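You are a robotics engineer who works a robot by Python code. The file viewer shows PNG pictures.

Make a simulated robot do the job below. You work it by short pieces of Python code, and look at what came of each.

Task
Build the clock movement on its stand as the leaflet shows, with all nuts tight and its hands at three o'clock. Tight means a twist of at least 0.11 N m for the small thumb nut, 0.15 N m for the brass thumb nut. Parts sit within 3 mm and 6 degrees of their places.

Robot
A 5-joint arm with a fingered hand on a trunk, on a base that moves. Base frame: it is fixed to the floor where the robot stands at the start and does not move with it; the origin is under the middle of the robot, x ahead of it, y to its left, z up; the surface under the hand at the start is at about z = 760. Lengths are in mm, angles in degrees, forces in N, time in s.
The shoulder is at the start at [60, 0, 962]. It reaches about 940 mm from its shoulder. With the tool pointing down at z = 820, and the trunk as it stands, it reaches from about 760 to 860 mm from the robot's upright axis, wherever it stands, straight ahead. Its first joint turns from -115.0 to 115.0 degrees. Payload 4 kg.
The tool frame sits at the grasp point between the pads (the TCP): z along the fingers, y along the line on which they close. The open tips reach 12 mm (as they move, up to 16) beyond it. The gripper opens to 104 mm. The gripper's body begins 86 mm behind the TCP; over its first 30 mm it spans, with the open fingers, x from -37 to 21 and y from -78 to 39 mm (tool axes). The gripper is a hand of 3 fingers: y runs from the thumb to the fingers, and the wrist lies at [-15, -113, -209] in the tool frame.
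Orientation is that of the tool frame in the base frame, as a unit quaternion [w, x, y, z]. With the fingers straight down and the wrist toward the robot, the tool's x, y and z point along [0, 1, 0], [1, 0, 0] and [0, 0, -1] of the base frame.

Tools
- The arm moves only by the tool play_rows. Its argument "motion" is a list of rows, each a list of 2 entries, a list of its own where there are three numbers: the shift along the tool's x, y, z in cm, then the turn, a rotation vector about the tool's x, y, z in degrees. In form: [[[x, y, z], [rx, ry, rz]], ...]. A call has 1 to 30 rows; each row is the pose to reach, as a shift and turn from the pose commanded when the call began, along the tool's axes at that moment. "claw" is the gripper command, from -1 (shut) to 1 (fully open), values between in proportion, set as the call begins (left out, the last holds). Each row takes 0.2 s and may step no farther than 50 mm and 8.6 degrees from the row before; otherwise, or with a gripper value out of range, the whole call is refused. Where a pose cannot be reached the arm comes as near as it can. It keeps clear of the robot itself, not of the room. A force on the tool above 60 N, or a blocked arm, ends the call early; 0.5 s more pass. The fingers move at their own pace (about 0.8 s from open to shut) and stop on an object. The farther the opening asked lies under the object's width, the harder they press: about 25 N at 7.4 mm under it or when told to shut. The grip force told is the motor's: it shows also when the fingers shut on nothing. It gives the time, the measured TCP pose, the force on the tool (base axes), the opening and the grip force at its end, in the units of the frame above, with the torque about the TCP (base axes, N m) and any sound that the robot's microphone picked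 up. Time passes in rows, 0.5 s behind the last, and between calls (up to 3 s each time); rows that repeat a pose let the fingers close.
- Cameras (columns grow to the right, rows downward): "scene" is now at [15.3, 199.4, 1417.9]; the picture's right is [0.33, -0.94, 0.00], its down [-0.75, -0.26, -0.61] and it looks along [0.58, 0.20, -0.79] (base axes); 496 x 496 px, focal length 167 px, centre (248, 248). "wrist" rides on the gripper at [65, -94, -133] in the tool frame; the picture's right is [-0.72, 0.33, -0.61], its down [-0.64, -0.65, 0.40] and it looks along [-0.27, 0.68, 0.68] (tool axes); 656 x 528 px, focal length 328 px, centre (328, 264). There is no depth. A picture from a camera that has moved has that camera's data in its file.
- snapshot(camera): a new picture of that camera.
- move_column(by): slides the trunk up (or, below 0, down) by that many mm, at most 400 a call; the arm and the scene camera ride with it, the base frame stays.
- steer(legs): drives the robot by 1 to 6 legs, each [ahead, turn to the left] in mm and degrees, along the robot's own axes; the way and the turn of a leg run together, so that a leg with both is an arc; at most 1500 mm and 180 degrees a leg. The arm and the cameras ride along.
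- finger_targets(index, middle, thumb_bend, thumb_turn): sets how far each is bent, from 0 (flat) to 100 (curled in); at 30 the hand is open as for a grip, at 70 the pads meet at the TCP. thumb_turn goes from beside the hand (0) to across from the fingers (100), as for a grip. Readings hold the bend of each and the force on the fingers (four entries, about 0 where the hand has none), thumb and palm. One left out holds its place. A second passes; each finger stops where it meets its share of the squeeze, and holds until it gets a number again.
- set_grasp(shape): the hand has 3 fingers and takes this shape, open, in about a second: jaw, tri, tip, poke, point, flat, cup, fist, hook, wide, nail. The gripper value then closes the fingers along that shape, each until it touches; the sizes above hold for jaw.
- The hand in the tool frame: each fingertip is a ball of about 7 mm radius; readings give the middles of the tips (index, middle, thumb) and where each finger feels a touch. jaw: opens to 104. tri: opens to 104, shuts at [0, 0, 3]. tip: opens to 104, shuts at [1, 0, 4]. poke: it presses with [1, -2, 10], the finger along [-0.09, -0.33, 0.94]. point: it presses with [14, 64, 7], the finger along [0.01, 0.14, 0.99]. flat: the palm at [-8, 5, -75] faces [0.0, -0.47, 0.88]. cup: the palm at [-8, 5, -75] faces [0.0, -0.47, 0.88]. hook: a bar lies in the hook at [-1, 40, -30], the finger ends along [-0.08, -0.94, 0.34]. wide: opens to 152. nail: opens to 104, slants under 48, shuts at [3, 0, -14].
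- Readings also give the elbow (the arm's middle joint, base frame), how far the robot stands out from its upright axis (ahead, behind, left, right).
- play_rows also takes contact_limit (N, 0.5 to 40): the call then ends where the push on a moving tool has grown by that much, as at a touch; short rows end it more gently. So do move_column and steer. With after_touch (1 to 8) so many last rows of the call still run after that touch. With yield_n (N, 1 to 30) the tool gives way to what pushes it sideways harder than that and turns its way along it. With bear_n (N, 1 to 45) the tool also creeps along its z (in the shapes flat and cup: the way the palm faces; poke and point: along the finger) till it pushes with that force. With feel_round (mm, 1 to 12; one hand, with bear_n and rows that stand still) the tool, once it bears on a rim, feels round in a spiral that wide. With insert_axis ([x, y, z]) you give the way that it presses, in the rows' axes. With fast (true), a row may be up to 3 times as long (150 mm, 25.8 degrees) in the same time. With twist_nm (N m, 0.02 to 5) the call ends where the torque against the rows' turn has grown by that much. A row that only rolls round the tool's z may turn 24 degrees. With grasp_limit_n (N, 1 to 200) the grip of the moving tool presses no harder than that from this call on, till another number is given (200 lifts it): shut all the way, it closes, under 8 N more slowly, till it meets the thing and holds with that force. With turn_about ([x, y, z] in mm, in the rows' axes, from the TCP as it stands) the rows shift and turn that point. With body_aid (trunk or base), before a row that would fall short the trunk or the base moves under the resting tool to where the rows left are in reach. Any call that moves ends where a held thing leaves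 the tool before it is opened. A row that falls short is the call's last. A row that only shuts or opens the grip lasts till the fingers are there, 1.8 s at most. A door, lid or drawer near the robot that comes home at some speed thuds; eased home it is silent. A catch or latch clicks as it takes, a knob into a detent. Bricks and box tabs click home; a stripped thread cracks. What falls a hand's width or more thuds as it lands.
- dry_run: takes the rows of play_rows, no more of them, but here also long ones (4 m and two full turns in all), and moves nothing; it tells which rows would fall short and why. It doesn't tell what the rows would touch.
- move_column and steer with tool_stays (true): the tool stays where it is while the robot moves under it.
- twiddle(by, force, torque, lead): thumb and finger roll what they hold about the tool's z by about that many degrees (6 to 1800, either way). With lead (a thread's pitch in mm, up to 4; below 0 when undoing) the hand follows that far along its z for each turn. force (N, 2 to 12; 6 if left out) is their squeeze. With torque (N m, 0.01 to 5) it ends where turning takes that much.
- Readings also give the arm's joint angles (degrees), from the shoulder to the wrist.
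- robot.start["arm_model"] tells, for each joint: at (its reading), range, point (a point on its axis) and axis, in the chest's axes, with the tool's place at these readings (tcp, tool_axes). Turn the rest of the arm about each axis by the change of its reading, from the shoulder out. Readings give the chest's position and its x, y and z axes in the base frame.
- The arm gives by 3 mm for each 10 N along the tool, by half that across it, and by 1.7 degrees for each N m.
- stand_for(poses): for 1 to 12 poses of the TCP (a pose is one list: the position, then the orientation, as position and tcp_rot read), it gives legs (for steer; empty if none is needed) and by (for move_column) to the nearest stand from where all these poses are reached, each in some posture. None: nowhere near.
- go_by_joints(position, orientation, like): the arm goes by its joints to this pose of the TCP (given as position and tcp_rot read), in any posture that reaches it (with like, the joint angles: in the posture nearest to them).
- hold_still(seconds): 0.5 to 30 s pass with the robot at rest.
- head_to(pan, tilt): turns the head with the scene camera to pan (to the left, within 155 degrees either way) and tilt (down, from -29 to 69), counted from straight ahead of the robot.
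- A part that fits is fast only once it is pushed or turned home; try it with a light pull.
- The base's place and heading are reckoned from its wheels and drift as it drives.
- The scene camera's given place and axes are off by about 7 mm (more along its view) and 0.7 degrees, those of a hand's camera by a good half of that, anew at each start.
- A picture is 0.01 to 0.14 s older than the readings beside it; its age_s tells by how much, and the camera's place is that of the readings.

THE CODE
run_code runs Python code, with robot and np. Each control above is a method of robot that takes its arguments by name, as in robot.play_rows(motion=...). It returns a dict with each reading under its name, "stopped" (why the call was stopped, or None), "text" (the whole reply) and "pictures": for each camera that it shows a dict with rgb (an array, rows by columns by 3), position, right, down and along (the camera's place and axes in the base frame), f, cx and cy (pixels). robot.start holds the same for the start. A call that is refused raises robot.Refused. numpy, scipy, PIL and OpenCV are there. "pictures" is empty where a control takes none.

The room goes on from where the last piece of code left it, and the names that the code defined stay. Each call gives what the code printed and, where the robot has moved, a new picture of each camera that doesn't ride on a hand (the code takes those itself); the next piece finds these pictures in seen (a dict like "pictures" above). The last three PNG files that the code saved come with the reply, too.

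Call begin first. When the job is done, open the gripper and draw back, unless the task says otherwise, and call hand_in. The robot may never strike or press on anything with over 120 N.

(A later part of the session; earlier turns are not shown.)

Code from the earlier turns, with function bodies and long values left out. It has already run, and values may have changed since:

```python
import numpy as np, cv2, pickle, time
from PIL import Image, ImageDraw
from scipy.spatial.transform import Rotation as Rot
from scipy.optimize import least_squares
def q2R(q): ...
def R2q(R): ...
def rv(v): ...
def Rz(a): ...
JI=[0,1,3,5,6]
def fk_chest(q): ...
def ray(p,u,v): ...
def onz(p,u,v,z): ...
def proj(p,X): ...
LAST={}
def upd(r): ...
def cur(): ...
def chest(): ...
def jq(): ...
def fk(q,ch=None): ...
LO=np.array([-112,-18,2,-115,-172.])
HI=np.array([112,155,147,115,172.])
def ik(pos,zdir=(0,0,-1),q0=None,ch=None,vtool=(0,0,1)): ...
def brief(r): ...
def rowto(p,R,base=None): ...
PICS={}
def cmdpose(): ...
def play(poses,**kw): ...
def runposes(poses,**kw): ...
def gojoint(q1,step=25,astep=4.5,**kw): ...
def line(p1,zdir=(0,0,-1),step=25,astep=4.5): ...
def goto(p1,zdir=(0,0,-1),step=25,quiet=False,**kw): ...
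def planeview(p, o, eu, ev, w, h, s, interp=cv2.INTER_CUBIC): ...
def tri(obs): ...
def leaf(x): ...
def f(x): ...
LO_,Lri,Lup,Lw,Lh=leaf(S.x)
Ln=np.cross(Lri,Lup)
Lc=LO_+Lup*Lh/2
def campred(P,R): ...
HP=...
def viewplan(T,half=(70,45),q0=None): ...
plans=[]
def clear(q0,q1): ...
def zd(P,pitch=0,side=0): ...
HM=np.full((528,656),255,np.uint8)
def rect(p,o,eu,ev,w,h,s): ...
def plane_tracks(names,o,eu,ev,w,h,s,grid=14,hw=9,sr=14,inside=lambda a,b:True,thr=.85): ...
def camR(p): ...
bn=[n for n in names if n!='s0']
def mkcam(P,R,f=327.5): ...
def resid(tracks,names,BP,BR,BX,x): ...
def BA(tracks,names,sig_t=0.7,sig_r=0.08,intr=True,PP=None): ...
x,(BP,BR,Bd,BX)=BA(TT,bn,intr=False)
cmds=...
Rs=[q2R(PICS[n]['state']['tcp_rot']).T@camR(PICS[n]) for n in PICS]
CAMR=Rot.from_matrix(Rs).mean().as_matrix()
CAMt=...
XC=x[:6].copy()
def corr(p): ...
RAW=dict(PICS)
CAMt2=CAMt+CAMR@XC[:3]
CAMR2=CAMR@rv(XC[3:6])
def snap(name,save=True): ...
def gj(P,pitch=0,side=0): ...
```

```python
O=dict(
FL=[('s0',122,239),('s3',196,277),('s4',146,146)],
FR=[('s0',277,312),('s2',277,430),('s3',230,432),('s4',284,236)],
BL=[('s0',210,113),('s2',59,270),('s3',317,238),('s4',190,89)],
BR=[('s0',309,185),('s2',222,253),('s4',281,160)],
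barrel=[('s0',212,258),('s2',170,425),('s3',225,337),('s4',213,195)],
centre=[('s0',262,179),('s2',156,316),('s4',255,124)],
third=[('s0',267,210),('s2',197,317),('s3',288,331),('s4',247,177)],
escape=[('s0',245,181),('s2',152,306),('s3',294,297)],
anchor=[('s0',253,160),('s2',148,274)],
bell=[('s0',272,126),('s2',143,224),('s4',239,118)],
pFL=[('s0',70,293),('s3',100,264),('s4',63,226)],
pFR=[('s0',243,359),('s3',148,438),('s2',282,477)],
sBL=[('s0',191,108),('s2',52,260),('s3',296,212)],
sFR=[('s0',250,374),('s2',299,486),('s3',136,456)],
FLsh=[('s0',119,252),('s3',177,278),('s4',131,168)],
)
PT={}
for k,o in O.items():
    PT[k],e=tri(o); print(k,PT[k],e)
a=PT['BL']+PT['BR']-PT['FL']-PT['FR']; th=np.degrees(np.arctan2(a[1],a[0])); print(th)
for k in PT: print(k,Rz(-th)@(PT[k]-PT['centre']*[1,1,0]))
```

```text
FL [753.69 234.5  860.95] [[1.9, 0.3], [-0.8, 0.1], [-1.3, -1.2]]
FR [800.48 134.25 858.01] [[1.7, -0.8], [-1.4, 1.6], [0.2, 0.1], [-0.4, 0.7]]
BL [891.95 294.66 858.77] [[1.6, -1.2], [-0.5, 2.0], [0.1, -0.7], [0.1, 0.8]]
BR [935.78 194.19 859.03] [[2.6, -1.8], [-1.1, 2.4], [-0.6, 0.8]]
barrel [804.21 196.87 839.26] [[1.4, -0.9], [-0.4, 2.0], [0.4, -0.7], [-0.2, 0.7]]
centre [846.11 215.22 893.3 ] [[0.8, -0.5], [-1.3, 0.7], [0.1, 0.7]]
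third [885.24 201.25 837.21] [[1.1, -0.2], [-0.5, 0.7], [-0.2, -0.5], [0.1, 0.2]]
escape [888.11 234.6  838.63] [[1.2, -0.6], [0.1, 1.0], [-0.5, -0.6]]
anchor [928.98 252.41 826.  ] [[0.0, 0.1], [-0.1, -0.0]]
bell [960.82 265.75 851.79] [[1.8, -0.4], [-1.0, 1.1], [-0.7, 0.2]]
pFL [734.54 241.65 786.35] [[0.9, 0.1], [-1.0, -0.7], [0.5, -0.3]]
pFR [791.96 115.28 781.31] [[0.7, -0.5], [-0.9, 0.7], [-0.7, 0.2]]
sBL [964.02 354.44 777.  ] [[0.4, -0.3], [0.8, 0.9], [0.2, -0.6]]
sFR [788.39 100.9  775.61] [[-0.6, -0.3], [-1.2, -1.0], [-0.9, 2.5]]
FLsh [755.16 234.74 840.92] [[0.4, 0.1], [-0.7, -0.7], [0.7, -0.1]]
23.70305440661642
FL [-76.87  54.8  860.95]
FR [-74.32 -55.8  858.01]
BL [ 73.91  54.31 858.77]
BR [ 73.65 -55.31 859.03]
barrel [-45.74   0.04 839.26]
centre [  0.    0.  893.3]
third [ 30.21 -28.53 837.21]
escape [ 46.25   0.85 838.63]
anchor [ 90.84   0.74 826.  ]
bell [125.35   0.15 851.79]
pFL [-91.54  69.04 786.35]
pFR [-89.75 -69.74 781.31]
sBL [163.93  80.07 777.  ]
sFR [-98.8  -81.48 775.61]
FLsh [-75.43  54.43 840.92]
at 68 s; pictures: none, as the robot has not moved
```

```python
lib4=r'''
from scipy.ndimage import map_coordinates
def camR(p): return np.array([p['right'],p['down'],p['along']]).T
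def mkcam(P,R,f=327.5): return dict(position=P,right=R[:,0],down=R[:,1],along=R[:,2],f=f,cx=328.,cy=264.)
def pert(p,d):
    q=dict(p); q.update(mkcam(np.array(p['position'])+d[:3],rv(d[3:6])@camR(p))); return q
def samples(prims,C):
    # returns points, tangents, prim index
    Ps=[];Ts=[];Is=[]
    for k,pr in enumerate(prims):
        if pr[0]=='seg':
            A,B,n=np.array(pr[1],float),np.array(pr[2],float),pr[3]
            t=(np.arange(n)+.5)/n; P=A+t[:,None]*(B-A); T=np.tile((B-A)/np.linalg.norm(B-A),(n,1))
        elif pr[0] in('circ','near','far'):
            c,r,n=np.array(pr[1],float),pr[2],pr[3]; Rm=pr[4] if len(pr)>4 else np.eye(3)
            d=Rm.T@(C-c); a0=np.arctan2(d[1],d[0])
            a={'circ':np.arange(n)*2*np.pi/n,'near':a0+np.linspace(-1.3,1.3,n),'far':a0+np.pi+np.linspace(-1.3,1.3,n)}[pr[0]]
            P=c+r*np.c_[np.cos(a),np.sin(a),0*a]@Rm.T; T=np.c_[-np.sin(a),np.cos(a),0*a]@Rm.T
        elif pr[0]=='cyl':
            A,B,r,n=np.array(pr[1],float),np.array(pr[2],float),pr[3],pr[4]
            ax=(B-A)/np.linalg.norm(B-A); d=C-A; d=d-ax*(d@ax); D=np.linalg.norm(d); d=d/D; e=np.cross(ax,d)
            cs=np.clip(r/D,-1,1); sn=np.sqrt(1-cs*cs); t=(np.arange(n)+.5)/n; L=A+t[:,None]*(B-A)
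            P=np.r_[L+r*(cs*d+sn*e),L+r*(cs*d-sn*e)]; T=np.tile(ax,(2*n,1))
        Ps.append(P);Ts.append(T);Is.append(np.full(len(P),k))
    return np.concatenate(Ps),np.concatenate(Ts),np.concatenate(Is)
def occluded(P,C,occ,own=0.6):
    # occ: list of upright cylinders (x,y,z0,z1,r)
    bad=np.zeros(len(P),bool); D=C-P
    for x,y,z0,z1,r in occ:
        dz=np.where(abs(D[:,2])<1e-6,1e-6,D[:,2])
        ta=(z0-P[:,2])/dz; tb=(z1-P[:,2])/dz; t0=np.clip(np.minimum(ta,tb),0,1); t1=np.clip(np.maximum(ta,tb),0,1)
        q=np.array([x,y])-P[:,:2]; t=np.clip((q*D[:,:2]).sum(1)/(D[:,:2]**2).sum(1),t0,t1)
        dist=np.linalg.norm(q-t[:,None]*D[:,:2],axis=1); mine=np.linalg.norm(q,axis=1)<r+own
        bad|=(t1>t0+1e-4)&np.where(mine,dist<r-own,dist<r+1.2)
    return bad
def prep(p):
    if 'g' not in p: p['g']=cv2.GaussianBlur(p['rgb'].astype(np.float32),(0,0),0.5)
    return p['g']
def findedges(p,uv,nr,rng,gmin=6):
    g=prep(p); s=np.arange(-rng-1,rng+1.01,0.25)
    X=uv[:,None,:]+s[None,:,None]*nr[:,None,:]-0.5; tg=np.c_[-nr[:,1],nr[:,0]]
    V=0
    for o in (-0.7,0,0.7):
        Y=(X+o*tg[:,None,:]).astype(np.float32); V=V+cv2.remap(g,Y[...,0],Y[...,1],cv2.INTER_CUBIC)/3
    G=np.linalg.norm(V[:,4:]-V[:,:-4],axis=2)/1.732; s2=s[2:-2]
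    pk=np.zeros_like(G,bool); pk[:,1:-1]=(G[:,1:-1]>=G[:,:-2])&(G[:,1:-1]>G[:,2:])
    sc=np.where(pk&(G>gmin),np.sqrt(G)*np.exp(-(s2/(rng*0.9))**2)[None],0); j=sc.argmax(1); i=np.arange(len(j)); ok=sc[i,j]>0
    j=np.clip(j,1,G.shape[1]-2); a,b,c=G[i,j-1],G[i,j],G[i,j+1]
    off=s2[j]+0.25*np.clip(0.5*(a-c)/np.minimum(a-2*b+c,-1e-6),-1,1)
    return uv+off[:,None]*nr,ok
def fitmodel(model,par,free,pics,sig=(0.6,0.05),rngs=(4,3,2,1.5,1.2),mask=None,prior=None,gmin=6,verbose=True):
    # model(par)->(prims,occ); pics list of dicts; sig None: cameras fixed
    par=dict(par); n=len(pics); nf=len(free)
    x=np.r_[[par[k] for k in free],np.zeros(6*n if sig else 0)].astype(float); x0=x.copy()
    def get(x):
        pp=dict(par); pp.update(zip(free,x[:nf])); pr,oc=model(pp)
        return pp,pr,oc,[pert(p,x[nf+6*i:nf+6*i+6]) if sig else p for i,p in enumerate(pics)]
    for p in pics: prep(p)
    for rng in rngs:
        pp,pr,oc,cs=get(x); data=[]
        for c in cs:
            P,T,I=samples(pr,c['position']); uv=proj(c,P); t=proj(c,P+0.1*T)-uv; t/=np.linalg.norm(t,axis=1,keepdims=True)+1e-12; nr=np.c_[-t[:,1],t[:,0]]
            ok=(uv[:,0]>4)&(uv[:,0]<651)&(uv[:,1]>4)&(uv[:,1]<523)&((P-c['position'])@c['along']>20)&~occluded(P,c['position'],oc)
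            m=c.get('mask',mask)
            if m is not None: ok&=m[np.clip(uv[:,1].astype(int),0,527),np.clip(uv[:,0].astype(int),0,655)]>0
            e,k=findedges(c,np.where(ok[:,None],uv,100.),nr,rng,gmin); ok&=k; data.append((ok,e[ok],nr[ok],I[ok]))
        def res(x):
            pp,pr,oc,cs=get(x)
            return np.concatenate([((proj(c,samples(pr,c['position'])[0][ok])-e)*nr).sum(1) for c,(ok,e,nr,I) in zip(cs,data)])
        pw=np.r_[[1/(prior or {}).get(k,20.) for k in free],np.tile(1/np.r_[[sig[0]]*3,[sig[1]]*3],n) if sig else []]
        r=res(x); J=np.array([(res(x+1e-3*np.eye(len(x))[j])-r)/1e-3 for j in range(len(x))]).T
        dx=np.zeros(len(x))
        for it in range(8):
            w=1/(1+((r+J@dx)/(rng*0.25 if it else rng))**2)/0.5**2
            A=(J.T*w)@J+np.diag(pw**2); dx=np.linalg.solve(A,-(J.T*w)@r-pw**2*(x-x0))
        x=x+dx
    pp,pr,oc,cs=get(x); r=res(x); sd=np.sqrt(np.diag(np.linalg.inv(A)))
    if verbose:
        print('n',len(r),'med %.2f'%np.median(abs(r)),' '.join('%s=%.2f(%.2f)'%(k,pp[k],s_) for k,s_ in zip(free,sd)))
        if sig and verbose>1: print(x[nf:].reshape(-1,6))
    fitmodel.data=data; fitmodel.sd=dict(zip(free,sd)); fitmodel.med=np.median(abs(r))
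    return pp,cs
def upview(p,X,w=100,h=None,s=8,f=None):
    # virtual camera at the same place that looks at X, world up = picture up; w mm wide at X
    h=h or w; X=np.array(X,float); a=X-p['position']; D=np.linalg.norm(a); a/=D
    ri=np.cross(a,[0,0,1.]); 
    if np.linalg.norm(ri)<0.05: ri=np.array([0,-1.,0]); ri-=a*(ri@a)
    ri/=np.linalg.norm(ri); dn=np.cross(a,ri)
    v=dict(position=p['position'],right=ri,down=dn,along=a,f=D*s,cx=int(w*s)/2,cy=int(h*s)/2)
    v['rgb']=planeview(p,X,ri,dn,w,h,s); return v
def draw(v,prims=(),occ=(),pts=(),col=(255,0,0),gain=1.0):
    im=np.clip(v['rgb'].astype(np.float32)*gain,0,255).astype(np.uint8).copy()
    if len(prims):
        P,T,I=samples(prims,v['position']); P=P[~occluded(P,v['position'],occ)]
        for u in proj(v,P):
            if abs(u).max()<5000: cv2.circle(im,(int((u[0]-.5)*16),int((u[1]-.5)*16)),20,col,-1,cv2.LINE_AA,4)
    for X in pts:
        u=proj(v,X); cv2.drawMarker(im,(int(u[0]),int(u[1])),(0,255,0),cv2.MARKER_CROSS,12,1)
    return im
def sv(ims,name='a.png',cols=None):
    if not isinstance(ims,list): ims=[ims]
    cols=cols or len(ims); H=max(i.shape[0] for i in ims);W=max(i.shape[1] for i in ims); rows=-(-len(ims)//cols)
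    o=np.zeros((H*rows,W*cols,3),np.uint8)
    for k,i in enumerate(ims): o[k//cols*H:k//cols*H+i.shape[0],k%cols*W:k%cols*W+i.shape[1]]=i
    Image.fromarray(o).save(name)
'''
open('lib4.py','w').write(lib4); exec(lib4)
SP=dict(x=846.1,y=215.2,th=23.7,dz=0,pa=75,pb=55,rp=7,zp=841,rs=3,zs=859,zb=781,za=838,ra=3,ba=-45.7,bb=0,ta=30.2,tb=-28.5,ea=46,eb=0,aa=88,ab=0,zan=838,la=125,rl=6,zl=835,zls=852,zc1=875,zc2=893,rc2=2,
 s0=-100,s1=165,sb=80,zst=777,qa=90,qb=70)
def S2W(P,a,b,z): return np.array([P['x'],P['y'],P['dz']])+Rz(P['th'])@np.array([a,b,z],float)
def stand(P):
    W=lambda a,b,z:S2W(P,a,b,z); pr=[];oc=[]
    def cyl(a,b,z0,z1,r,n,top=True,bot=False):
        pr.append(('cyl',W(a,b,z0+1),W(a,b,z1-1.5),r,n)); oc.append((*W(a,b,z0),z1+P['dz'],r))
        if top: pr.append(('far',W(a,b,z1),r,5))
        if bot: pr.append(('near',W(a,b,z0),r,5))
    for i in(-1,1):
        for j in(-1,1):
            cyl(i*P['pa'],j*P['pb'],P['zb'],P['zp'],P['rp'],14,bot=True); cyl(i*P['pa'],j*P['pb'],P['zp']+5,P['zs'],P['rs'],4)
    for a,b,z in[(P['ba'],P['bb'],P['za']),(P['ta'],P['tb'],P['za']),(P['ea'],P['eb'],P['za']),(P['aa'],P['ab'],P['zan'])]: cyl(a,b,P['zb'],z,P['ra'],14)
    cyl(0,0,P['zb'],P['zc1'],P['ra'],20,top=False); cyl(0,0,P['zc1']+2,P['zc2'],P['rc2'],4)
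    cyl(P['la'],0,P['zb'],P['zl'],P['rl'],10); cyl(P['la'],0,P['zl']+4,P['zls'],P['rs'],4)
    c=[(P['s0'],P['sb']),(P['s0'],-P['sb']),(P['s1'],-P['sb']),(P['s1'],P['sb'])]
    for k in range(4): pr.append(('seg',W(*c[k],P['zst']),W(*c[(k+1)%4],P['zst']),25))
    c=[(P['qa'],P['qb']),(-P['qa'],P['qb']),(-P['qa'],-P['qb']),(P['qa'],-P['qb'])]
    for k in range(3): pr.append(('seg',W(*c[k],P['zb']),W(*c[(k+1)%4],P['zb']),25))
    pr.append(('seg',W(P['qa'],18,P['zb']),W(P['qa'],P['qb'],P['zb']),8));pr.append(('seg',W(P['qa'],-18,P['zb']),W(P['qa'],-P['qb'],P['zb']),8))
    return pr,oc
sn=['s0','s1','s2','s3','s4']
SP,cs=fitmodel(stand,SP,[k for k in SP if k not in('dz','rs','ra','rc2','zc1')],[PICS[n] for n in sn],mask=HM,verbose=2,rngs=(4,3,2.5,2,1.5,1.2))
for i,nm in [(1,'a'),(2,'b'),(4,'c')]:
    v=upview(cs[i],S2W(SP,0,0,820),230,190,5); sv(draw(v,*stand(SP)),nm+'.png')
```

```text
n 2520 med 0.18 x=845.33(0.68) y=214.72(0.32) th=23.64(0.03) pa=74.53(0.25) pb=54.77(0.18) rp=5.81(0.03) zp=840.76(0.71) zs=857.59(0.64) zb=784.98(0.87) za=837.54(0.72) ba=-45.76(0.23) bb=0.11(0.05) ta=28.84(0.28) tb=-27.97(0.12) ea=46.22(0.32) eb=1.37(0.07) aa=77.96(0.52) ab=1.36(0.07) zan=838.07(0.83) la=125.57(0.70) rl=5.73(0.07) zl=834.67(0.86) zls=851.13(0.81) zc2=892.92(0.57) s0=-100.84(0.34) s1=165.27(0.59) sb=81.54(0.27) zst=777.93(0.90) qa=89.48(0.29) qb=69.36(0.23)
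[[ 0.93 -0.2   0.35  0.06 -0.03 -0.05]
 [ 0.21 -0.44  0.05 -0.   -0.01  0.04]
 [-0.09  0.25 -0.97  0.05  0.03  0.01]
 [-0.45  0.51  0.46  0.01 -0.03 -0.  ]
 [-0.6  -0.12  0.11  0.04  0.04 -0.  ]]
at 68 s; pictures: a.png, b.png, c.png
```

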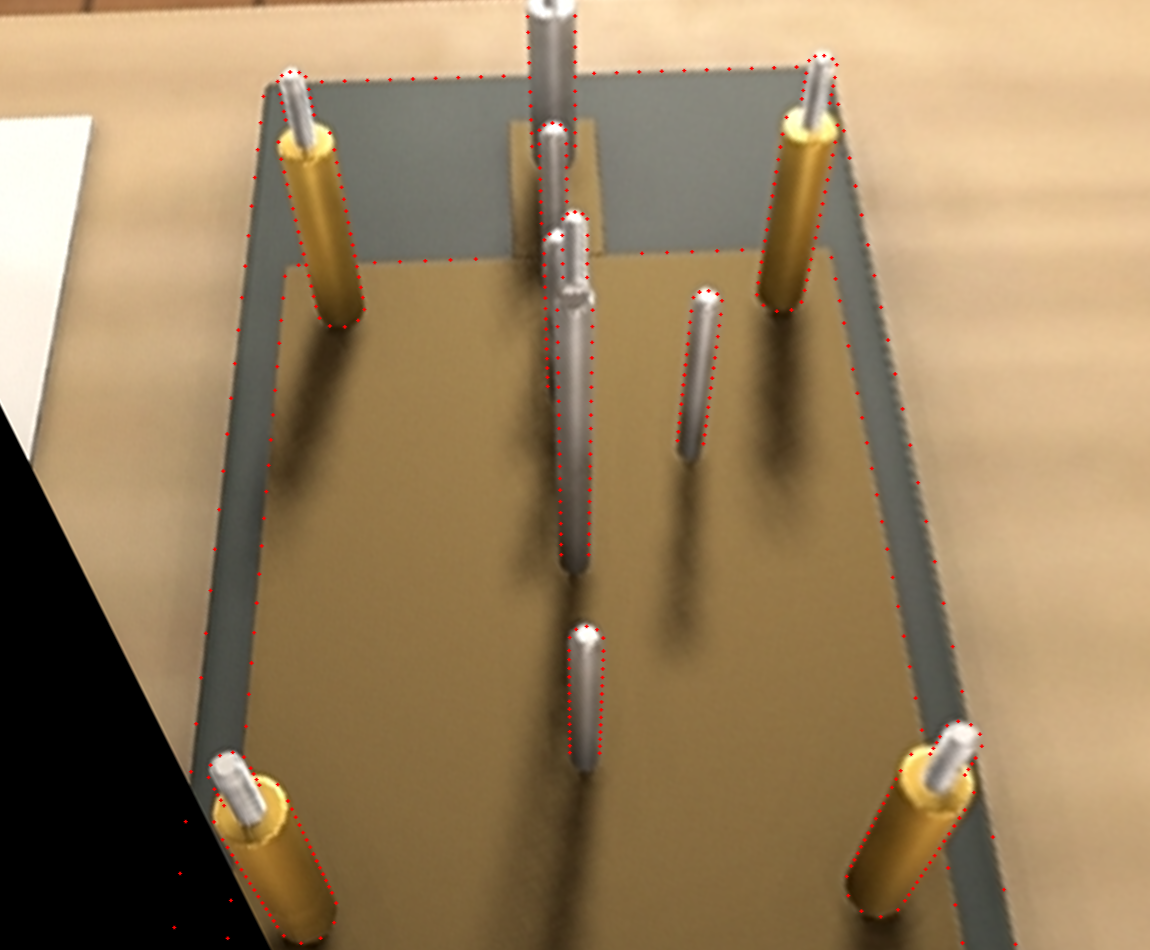

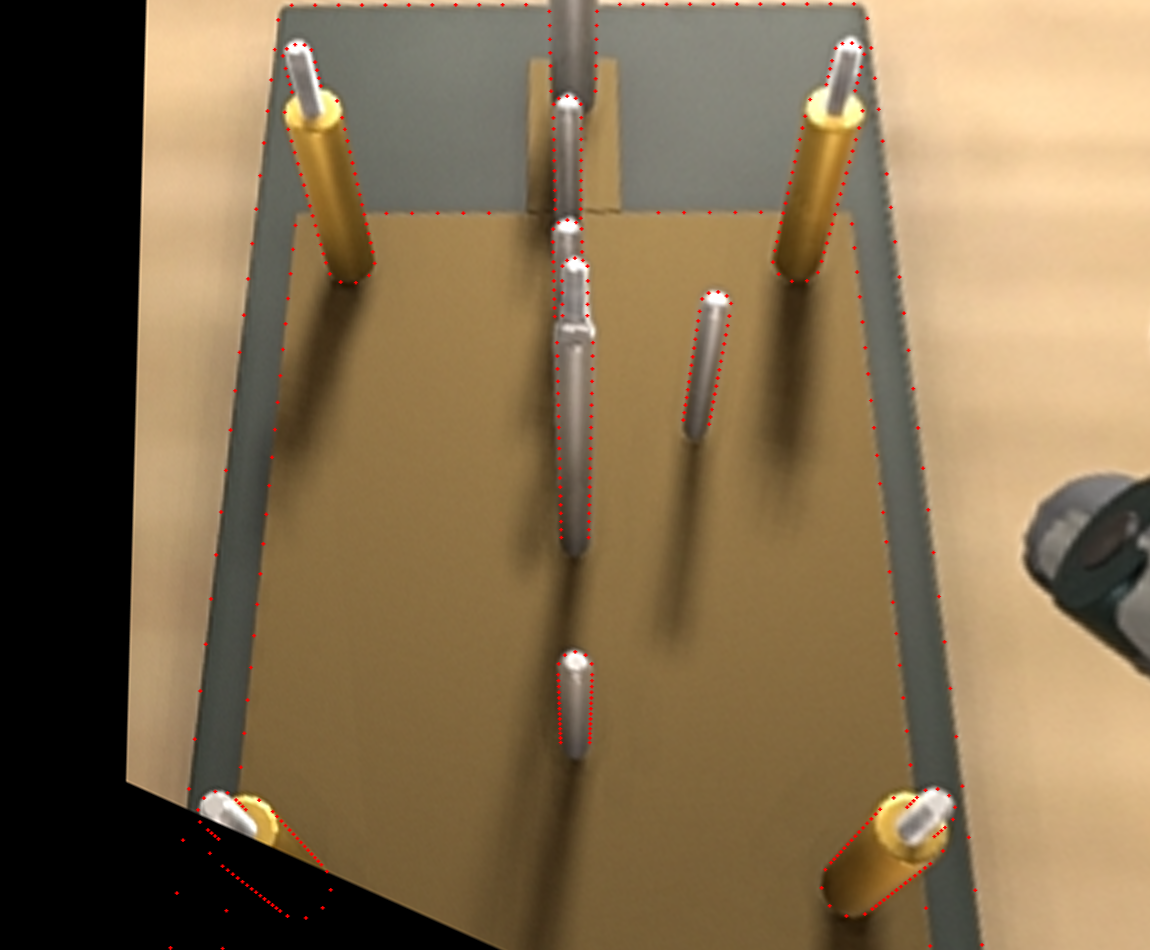

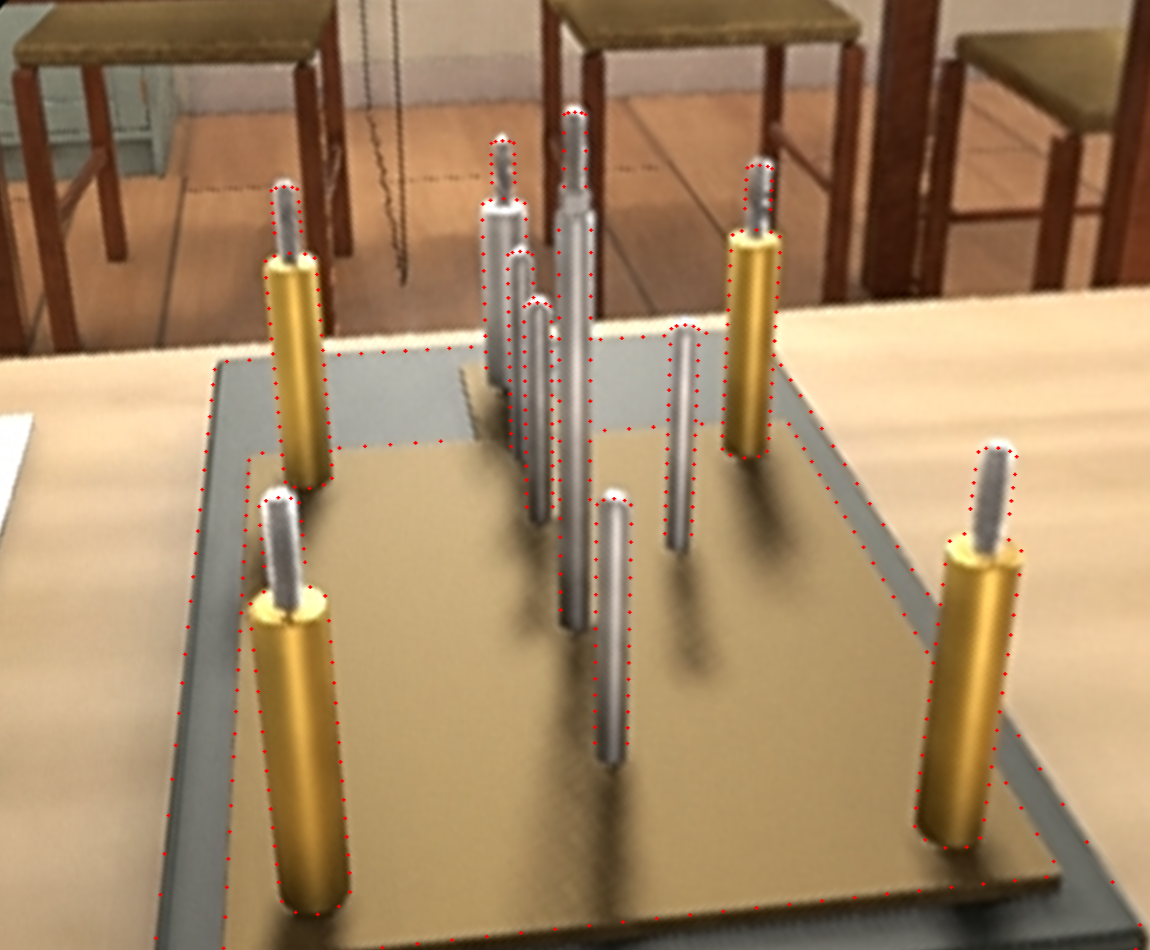

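```python
SP.update(pa=75,pb=55)
SP,cs=fitmodel(stand,SP,[k for k in SP if k not in('dz','pa','pb','zc1')],[PICS[n] for n in sn],mask=HM,verbose=2,rngs=(2,1.5,1.2))
O=dict(
barrel=[('m1',262,150),('m6',259,345),('m7',97,267),('v1',146,412),('m3',447,473)],
centre=[('m2',316,132),('m6',89,101)],
third=[('v0',151,370),('m7',250,414),('m6',353,495),('m2',455,458)],
escape=[('m1',191,75),('m6',190,262),('v1',72,341),('m3',422,392)],
anchor=[('m1',316,220),('m6',310,427),('m7',184,351),('v0',84,325),('m2',429,396)],
minute=[('m1',15,84),('m2',239,237)],
cannon=[('m1',130,116),('m2',309,274),('m3',363,408),('m6',113,308)],
hour=[('m2',188,162),('m3',272,285)],
n1=[('m1',22,173),('m2',220,309),('m3',274,436)],
n2=[('m2',179,241),('m3',250,362)],
n3=[('m1',168,179),('m3',359,458),('m6',145,368),('v1',22,457)],
n4=[('m1',277,378),('v0',56,517)],
n5=[('m1',234,409)],
sn=[('m1',104,99),('m2',289,250),('m6',89,275)],
washer=[('v0',190,346),('v1',280,495),('m6',370,447)],
bell=[('m1',218,301),('m2',331,456),('m7',28,492)],
hh=[('m1',114,252),('m2',261,385),('m6',61,470)],
hht=[('m1',120,193),('m2',277,332),('m6',83,390),('m3',321,462)],
mh=[('v0',202,272),('v1',302,404),('m1',384,201)],
mht=[('v0',172,318),('v1',267,461),('m7',274,334)],
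dial=[('v0',108,203),('v1',237,329),('m1',326,116),('m7',223,186)],
plFR=[('v1',88,299),('m6',201,221),('m7',15,138),('m1',198,62)],
plBR=[('v1',231,231),('m6',340,162),('m7',208,64)],
plBL=[('v1',167,146),('m6',277,56),('m2',411,111)],
plFL=[('m6',112,78),('m2',314,115)],
stud=[('v1',119,178),('m6',232,87),('m2',387,131)],
)
for k,o in O.items():
    if len(o)<2: PT[k]=onz(PICS[o[0][0]],*o[0][1:],776);e=0
    else: PT[k],e=tri(o)
    print(k,PT[k],Rz(-23.7)@PT[k],np.abs(e).max())
def vis(p,X):
    u=proj(p,X); return 15<u[0]<641 and 15<u[1]<513 and HM[int(u[1]),int(u[0])]>0 and (X-p['position'])@p['along']>0
def gallery(keys,w=90,s=4,n=3,dz=-20):
    ims=[]
    for k in keys:
        X=PT[k]+[0,0,dz]; c=[m for m in PICS if vis(PICS[m],X)]
        el=lambda m:np.degrees(np.arcsin((PICS[m]['position']-X)[2]/np.linalg.norm(PICS[m]['position']-X)))
        c.sort(key=el)
        for m in c[:n]:
            im=upview(PICS[m],X,w,w,s)['rgb'].copy(); cv2.putText(im,'%s %s %.0f'%(k,m,el(m)),(3,14),0,0.5,(255,255,255)); ims.append(im)
    return ims
sv(gallery(['barrel','centre','third']),'a.png',3); sv(gallery(['escape','anchor','hour'],70,5),'b.png',3)
```

```text
n 2532 med 0.18 x=846.32(0.28) y=215.04(0.29) th=23.64(0.02) rp=5.83(0.02) zp=839.71(0.32) rs=2.60(0.03) zs=857.75(0.30) zb=783.72(0.30) za=836.50(0.38) ra=3.01(0.02) ba=-46.09(0.17) bb=0.10(0.05) ta=28.95(0.27) tb=-28.13(0.08) ea=46.41(0.30) eb=1.35(0.07) aa=78.19(0.47) ab=1.36(0.07) zan=837.21(0.55) la=125.82(0.56) rl=5.76(0.06) zl=833.69(0.54) zls=851.02(0.53) zc2=891.77(0.34) rc2=2.13(0.07) s0=-101.42(0.10) s1=166.06(0.25) sb=81.92(0.06) zst=776.71(0.34) qa=89.97(0.05) qb=69.71(0.04)
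[[ 0.92 -0.15  0.48  0.07 -0.04 -0.05]
 [ 0.36 -0.53  0.14  0.02 -0.02  0.03]
 [ 0.14  0.22 -0.87  0.06 -0.    0.01]
 [-0.59  0.68  0.55  0.04 -0.02 -0.  ]
 [-0.83 -0.22 -0.29  0.05  0.06  0.  ]]
barrel [481.27 410.08 820.86] [605.51 182.05 820.86] 0.7
centre [387.71 599.16 819.1 ] [595.84 392.79 819.1 ] 0.9
third [540.67 277.33 820.29] [606.55  36.61 820.29] 0.7
escape [440.01 479.21 821.06] [595.52 261.94 821.06] 0.9
anchor [513.17 338.78 819.76] [606.06 103.94 819.76] 0.6
minute [323.94 487.72 785.62] [492.66 316.38 785.62] 0.4
cannon [389.74 456.27 796.75] [540.27 261.13 796.75] 1.4
hour [275.8  548.51 788.08] [473.02 391.39 788.08] 0.4
n1 [312.54 422.86 777.42] [456.15 261.57 777.42] 0.8
n2 [275.26 478.8  778.72] [444.5  327.78 778.72] 0.3
n3 [406.75 409.34 777.33] [536.98 211.32 777.33] 0.6
n4 [445.95 213.2  778.87] [494.03  15.97 778.87] 1.5
n5 [403.15 203.9  776.  ] [451.1   24.66 776.  ] 0
sn [377.41 484.3  777.49] [540.24 291.76 777.49] 0.4
washer [601.45 281.02 769.25] [663.68  15.57 769.25] 0.7
bell [413.09 294.29 791.12] [496.54 103.43 791.12] 0.4
hh [353.67 356.43 770.43] [467.1  184.21 770.43] 0.9
hht [368.44 403.44 770.82] [499.53 221.32 770.82] 0.9
mh [659.05 357.03 772.46] [746.97  62.02 772.46] 0.9
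mht [597.36 318.7  771.47] [675.08  51.71 771.47] 0.9
dial [591.56 463.35 792.53] [727.91 186.5  792.53] 0.8
plFR [460.7  521.77 786.86] [631.57 292.58 786.86] 3.3
plBR [625.07 595.15 783.26] [811.57 293.71 783.26] 1.6
plBL [567.28 719.52 784.42] [808.64 430.82 784.42] 0.5
plFL [403.93 647.24 786.58] [630.02 430.3  786.58] 0.2
stud [500.38 650.42 801.97] [719.61 394.44 801.97] 0.5
at 68 s; pictures: a.png, b.png
```

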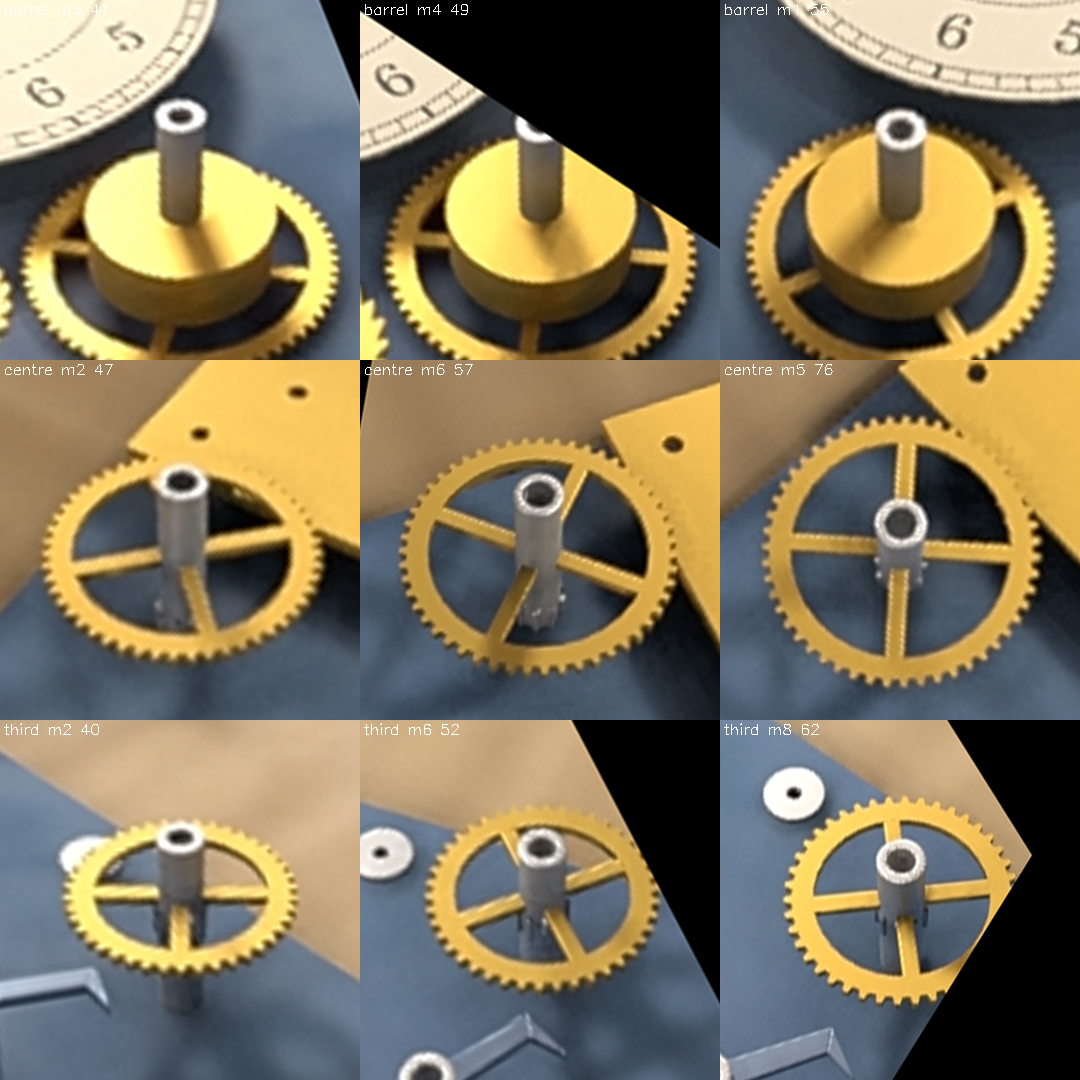

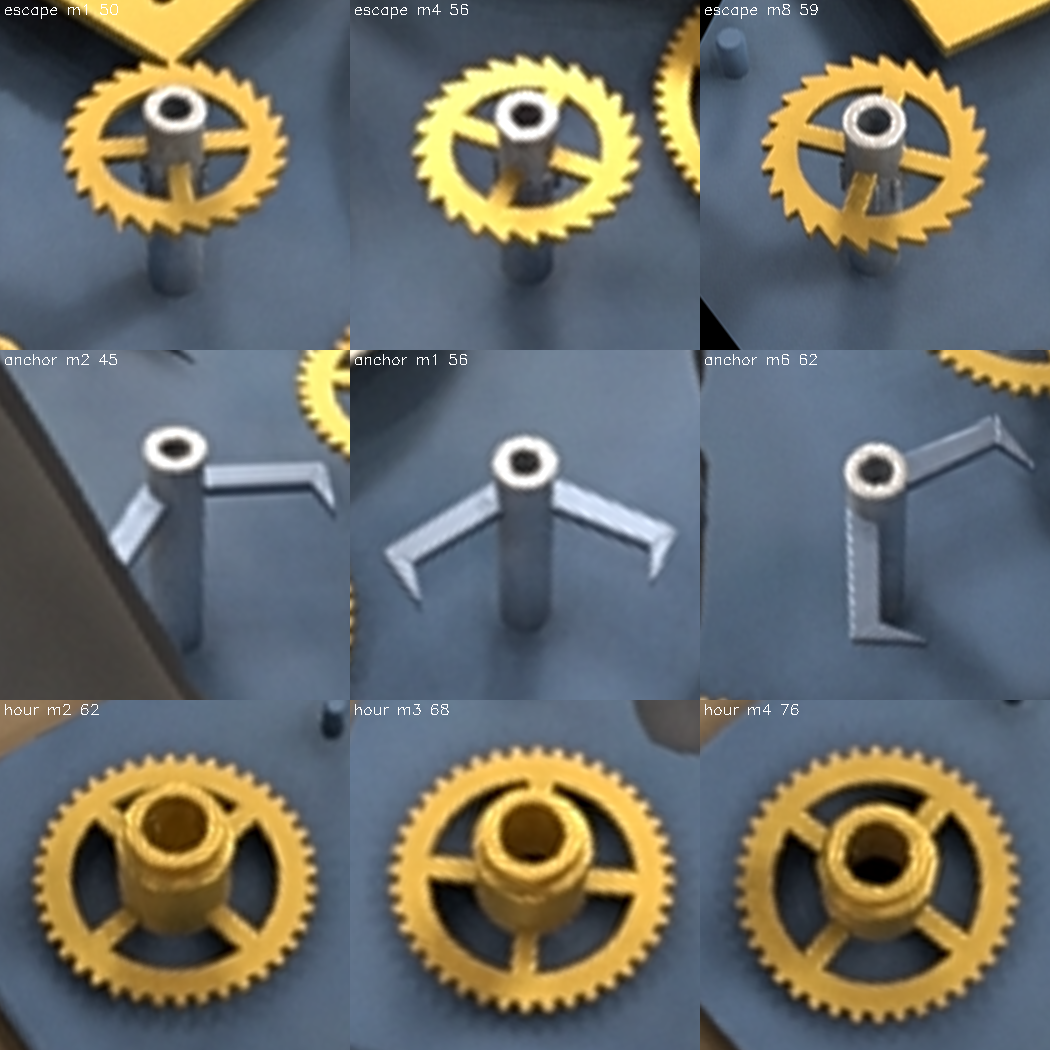

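```python
TH=23.66
def T2W(a,b,z=0): return Rz(TH)@np.array([a,b,z],float)
def W2T(X): return np.array(X,float)@Rz(TH)
BOX=[(395,1100,-900,1100,760),(415,815,-8,440,824),(755,1030,-228,-58,895),(450,800,-620,-330,800),(380,950,560,1100,880)]
def clearance(P,R,HPs=None):
    H=P+(HP if HPs is None else HPs)@R.T; Tt=W2T(H); m=1e9
    for a0,a1,b0,b1,z in BOX:
        d=np.c_[np.maximum(a0-Tt[:,0],Tt[:,0]-a1),np.maximum(b0-Tt[:,1],Tt[:,1]-b1),Tt[:,2]-z]
        dd=np.linalg.norm(np.maximum(d,0),axis=1)+np.minimum(d.max(1),0); m=min(m,dd.min())
    d=np.c_[(H-Lc)@Ln,abs((H-Lc)@Lri)-210,H[:,2]-1025]
    dd=np.linalg.norm(np.maximum(d,0),axis=1)+np.minimum(d.max(1),0)
    return min(m,dd.min())
def viewplan2(T,Cd,rad=60,starts=None,mc=25):
    T=np.array(T,float)
    def cost(q):
        P,R=fk(q); c=mkcam(P+R@CAMt2,R@CAMR2); d=T-c['position']; D=np.linalg.norm(d)
        z=max(d@c['along'],0.2*D); uv=np.array([328+327.5*d@c['right']/z,264+327.5*d@c['down']/z]); m=rad*327.5/D
        return np.r_[np.maximum(0,mc-clearance(P,R))*10,np.maximum(0,m-uv[0]),np.maximum(0,m-uv[1]),np.maximum(0,uv[1]-528+m),np.maximum(0,min(uv[0]-280+m,(uv[0]+uv[1]-575)/1.4+m)),(c['position']-Cd)*[.3,.3,.6],q[4]*0.03,np.maximum(0,0.4*D-d@c['along'])]
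    best=None
    for j5,j6 in starts or [(0,0),(-30,-50),(-30,50),(30,-70),(30,70),(-50,0)]:
        q0=ik(np.array([Cd[0],Cd[1],900.]))[0]; q0[3]=j5;q0[4]=j6
        S=least_squares(cost,np.clip(q0,LO+6,HI-6),bounds=(LO+5,HI-5),max_nfev=60)
        if best is None or S.cost<best.cost: best=S
    P,R=fk(best.x); print(best.x,'cam',W2T(P+R@CAMt2),'tcp',W2T(P),'z',R[:,2],'clr %.0f cost %.0f'%(clearance(P,R),best.cost))
    return best.x
def pathclr(q0,q1): return min(clearance(*fk(q0+(q1-q0)*t)) for t in np.linspace(0,1,30))
qa=viewplan2(T2W(720,120,780),T2W(700,-110,830))
qb=viewplan2(T2W(520,100,775),T2W(500,-90,830))
qc=viewplan2(T2W(500,280,775),T2W(340,250,850))
qd=viewplan2(T2W(700,360,775),T2W(520,380,865))
print(pathclr(jq(),qa),pathclr(qa,qb),pathclr(qb,qc),pathclr(qc,qd))
```

```text
[-19.64  35.68  89.42  31.81 -71.41] cam [544.97 -62.88 941.45] tcp [660.3  -95.79 815.19] z [ 0.32 -0.49 -0.81] clr 24 cost 3829
[-17.52  10.49 128.15  23.81 -70.11] cam [355.96 -58.92 951.4 ] tcp [456.63 -95.97 814.23] z [ 0.21 -0.53 -0.82] clr 25 cost 3725
[-61.57  20.77 140.22 -66.26 -38.  ] cam [323.03 238.67 864.06] tcp [485.28 298.06 885.77] z [ 0.69  0.49 -0.54] clr 25 cost 58
[-61.27  41.37  88.71 -20.37 -55.92] cam [510.26 349.72 889.57] tcp [668.56 421.85 881.67] z [ 0.74  0.32 -0.59] clr 25 cost 157
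24.465428926320442 24.465428926320328 -45.85471272641166 0.8271666393997066
at 68 s; pictures: none, as the robot has not moved
```

```python
def safego(q1,mc=18):
    q0=jq()
    if pathclr(q0,q1)>mc: r=gojoint(q1)
    else:
        for h in (40,80,120):
            w=[]
            for q in (q0,q1):
                P,R=fk(q); w.append(ik(P+[0,0,h],R[:,2],q0=q)[0])
            if min(pathclr(q0,w[0]),pathclr(w[0],w[1]),pathclr(w[1],q1))>mc: break
        else: raise Exception('no path')
        for q in w+[q1]:
            r=gojoint(q); assert not r['stopped']
    assert not r['stopped']
    r=upd(robot.hold_still(seconds=0.5)); brief(r)
qa=viewplan2(T2W(720,140,780),T2W(560,-20,860),starts=[(-30,-50),(-30,-90),(0,-110)],mc=30)
qb=viewplan2(T2W(520,100,775),T2W(340,60,850),starts=[(-50,-40)],mc=30)
qc=viewplan2(T2W(500,280,775),T2W(340,250,850),starts=[(-50,-40)],mc=30)
qd=viewplan2(T2W(700,360,775),T2W(500,330,865),starts=[(-30,-50)],mc=30)
for n,q in [('f0',qa),('f1',qb),('f2',qc),('f3',qd)]:
    safego(q); snap(n,save=False)
sv([PICS[n]['rgb'] for n in ('f0','f1','f2','f3')],'a.png',2)
```

```text
[ -29.66   29.71  114.36  -36.02 -105.88] cam [545.54 -23.95 885.8 ] tcp [716.71   6.81 894.7 ] z [ 0.99 -0.1  -0.09] clr 30 cost 135
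[-34.47  39.09 108.8  -86.02 -45.76] cam [603.1  113.55 886.75] tcp [ 733.05   89.9  1000.23] z [0.99 0.16 0.01] clr 26 cost 23478
[-63.37  16.67 136.45 -46.   -73.59] cam [345.84 207.81 874.54] tcp [492.87 300.68 883.54] z [ 0.84  0.38 -0.4 ] clr 30 cost 195
[-62.56  36.85  96.84 -23.54 -73.94] cam [492.16 318.44 888.54] tcp [640.48 409.68 888.52] z [ 0.83  0.35 -0.43] clr 30 cost 111
t76 pos [654.1, 292.6, 894.7] yaw 86.2 z [0.991, -0.103, -0.087] F [0.0, -0.7, 0.4] M [0.02, -0.01, -0.01] w 16.4 gf 0.1 stop None {'mean force': [0.15, 0.26, -0.13]}
t82 pos [637.4, 374.6, 999.5] yaw 99.2 z [0.988, 0.153, 0.006] F [-0.6, -0.7, 0.2] M [0.02, 0.0, -0.01] w 16.4 gf 0.0 stop None {'mean force': [0.14, 0.02, -0.22]}
t88 pos [330.1, 473.2, 884.4] yaw 113.5 z [0.836, 0.379, -0.396] F [0.2, 0.4, 0.1] M [-0.01, -0.02, -0.01] w 16.4 gf 0.1 stop None {'mean force': [0.22, 0.16, 0.03]}
t91 pos [423.4, 632.0, 886.9] yaw 112.6 z [0.833, 0.349, -0.43] F [0.4, -0.1, -0.2] M [0.01, -0.02, 0.0] w 16.4 gf 0.1 stop None {'mean force': [0.01, -0.25, -0.11]}
at 91 s; pictures: scene, a.png
```

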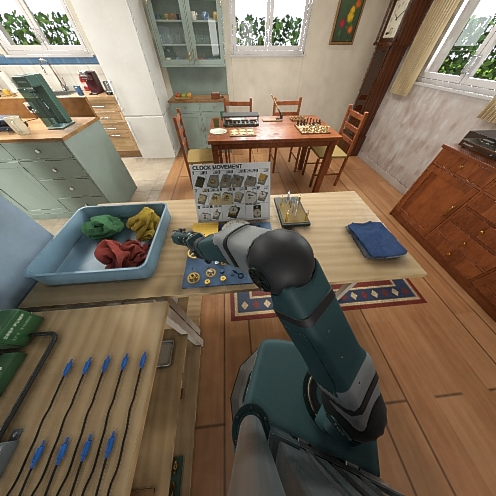

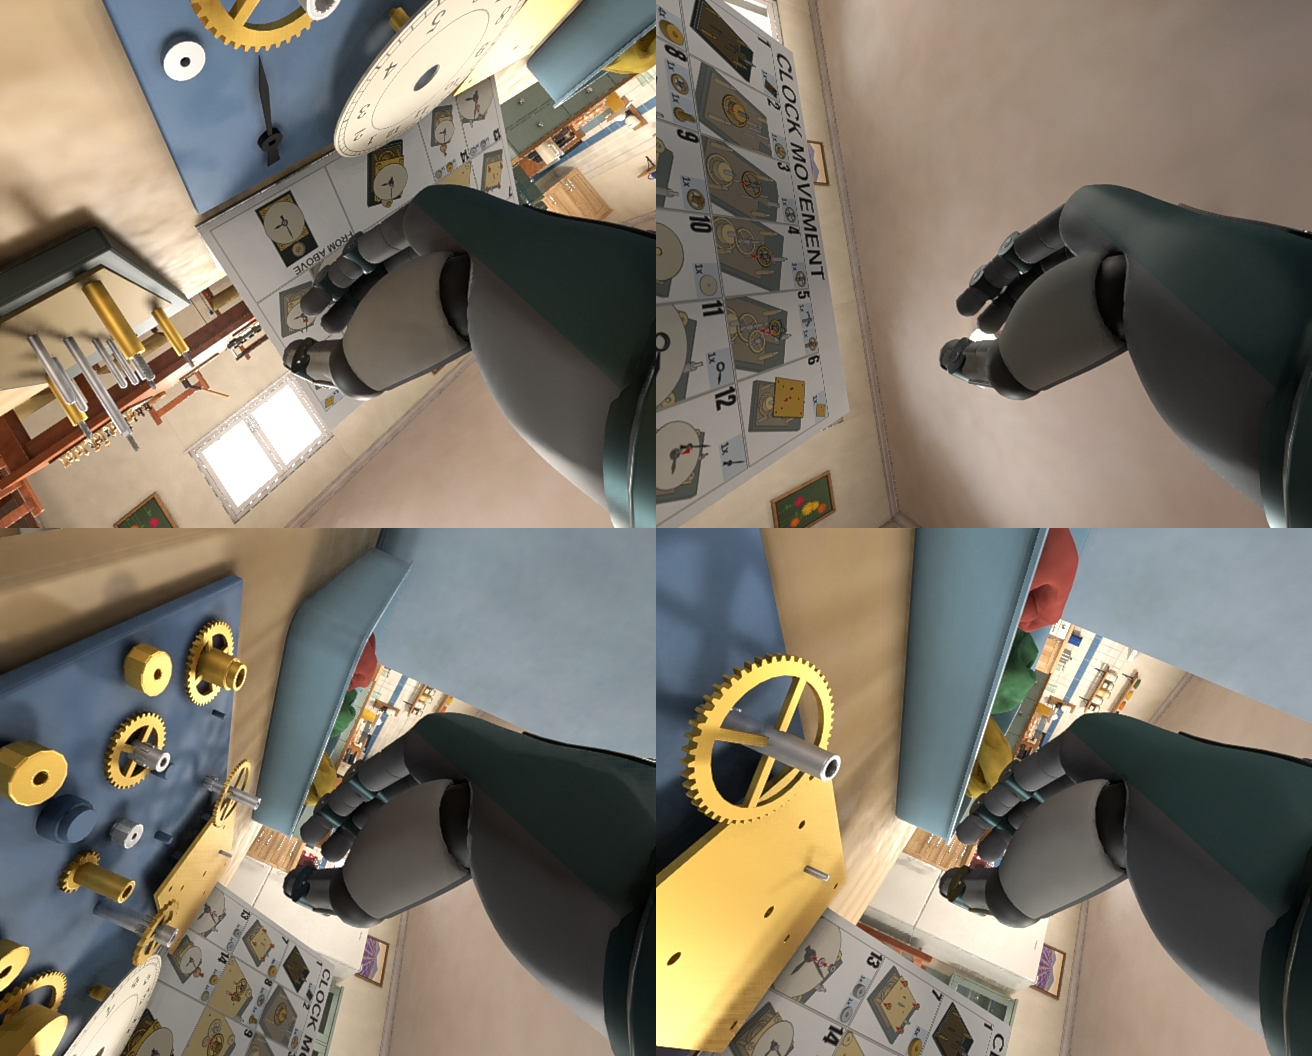

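```python
safego(ik(T2W(560,150,960),q0=[-40,20,90,30,0])[0])
sv(upview(PICS['f2'],T2W(520,310,780),200,150,6)['rgb'],'a.png')
sv(upview(PICS['f2'],T2W(660,250,785),260,130,5)['rgb'],'b.png')
sv(upview(PICS['f0'],T2W(720,90,780),220,150,5.5)['rgb'],'c.png')
```

```text
t96 pos [456.3, 361.7, 960.7] yaw 41.4 z [0.005, -0.002, -1.0] F [-0.2, -0.1, -0.6] M [-0.02, 0.0, 0.01] w 16.4 gf 0.1 stop None {'mean force': [0.41, 0.12, -0.21]}
at 96 s; pictures: scene, a.png, b.png, c.png
```

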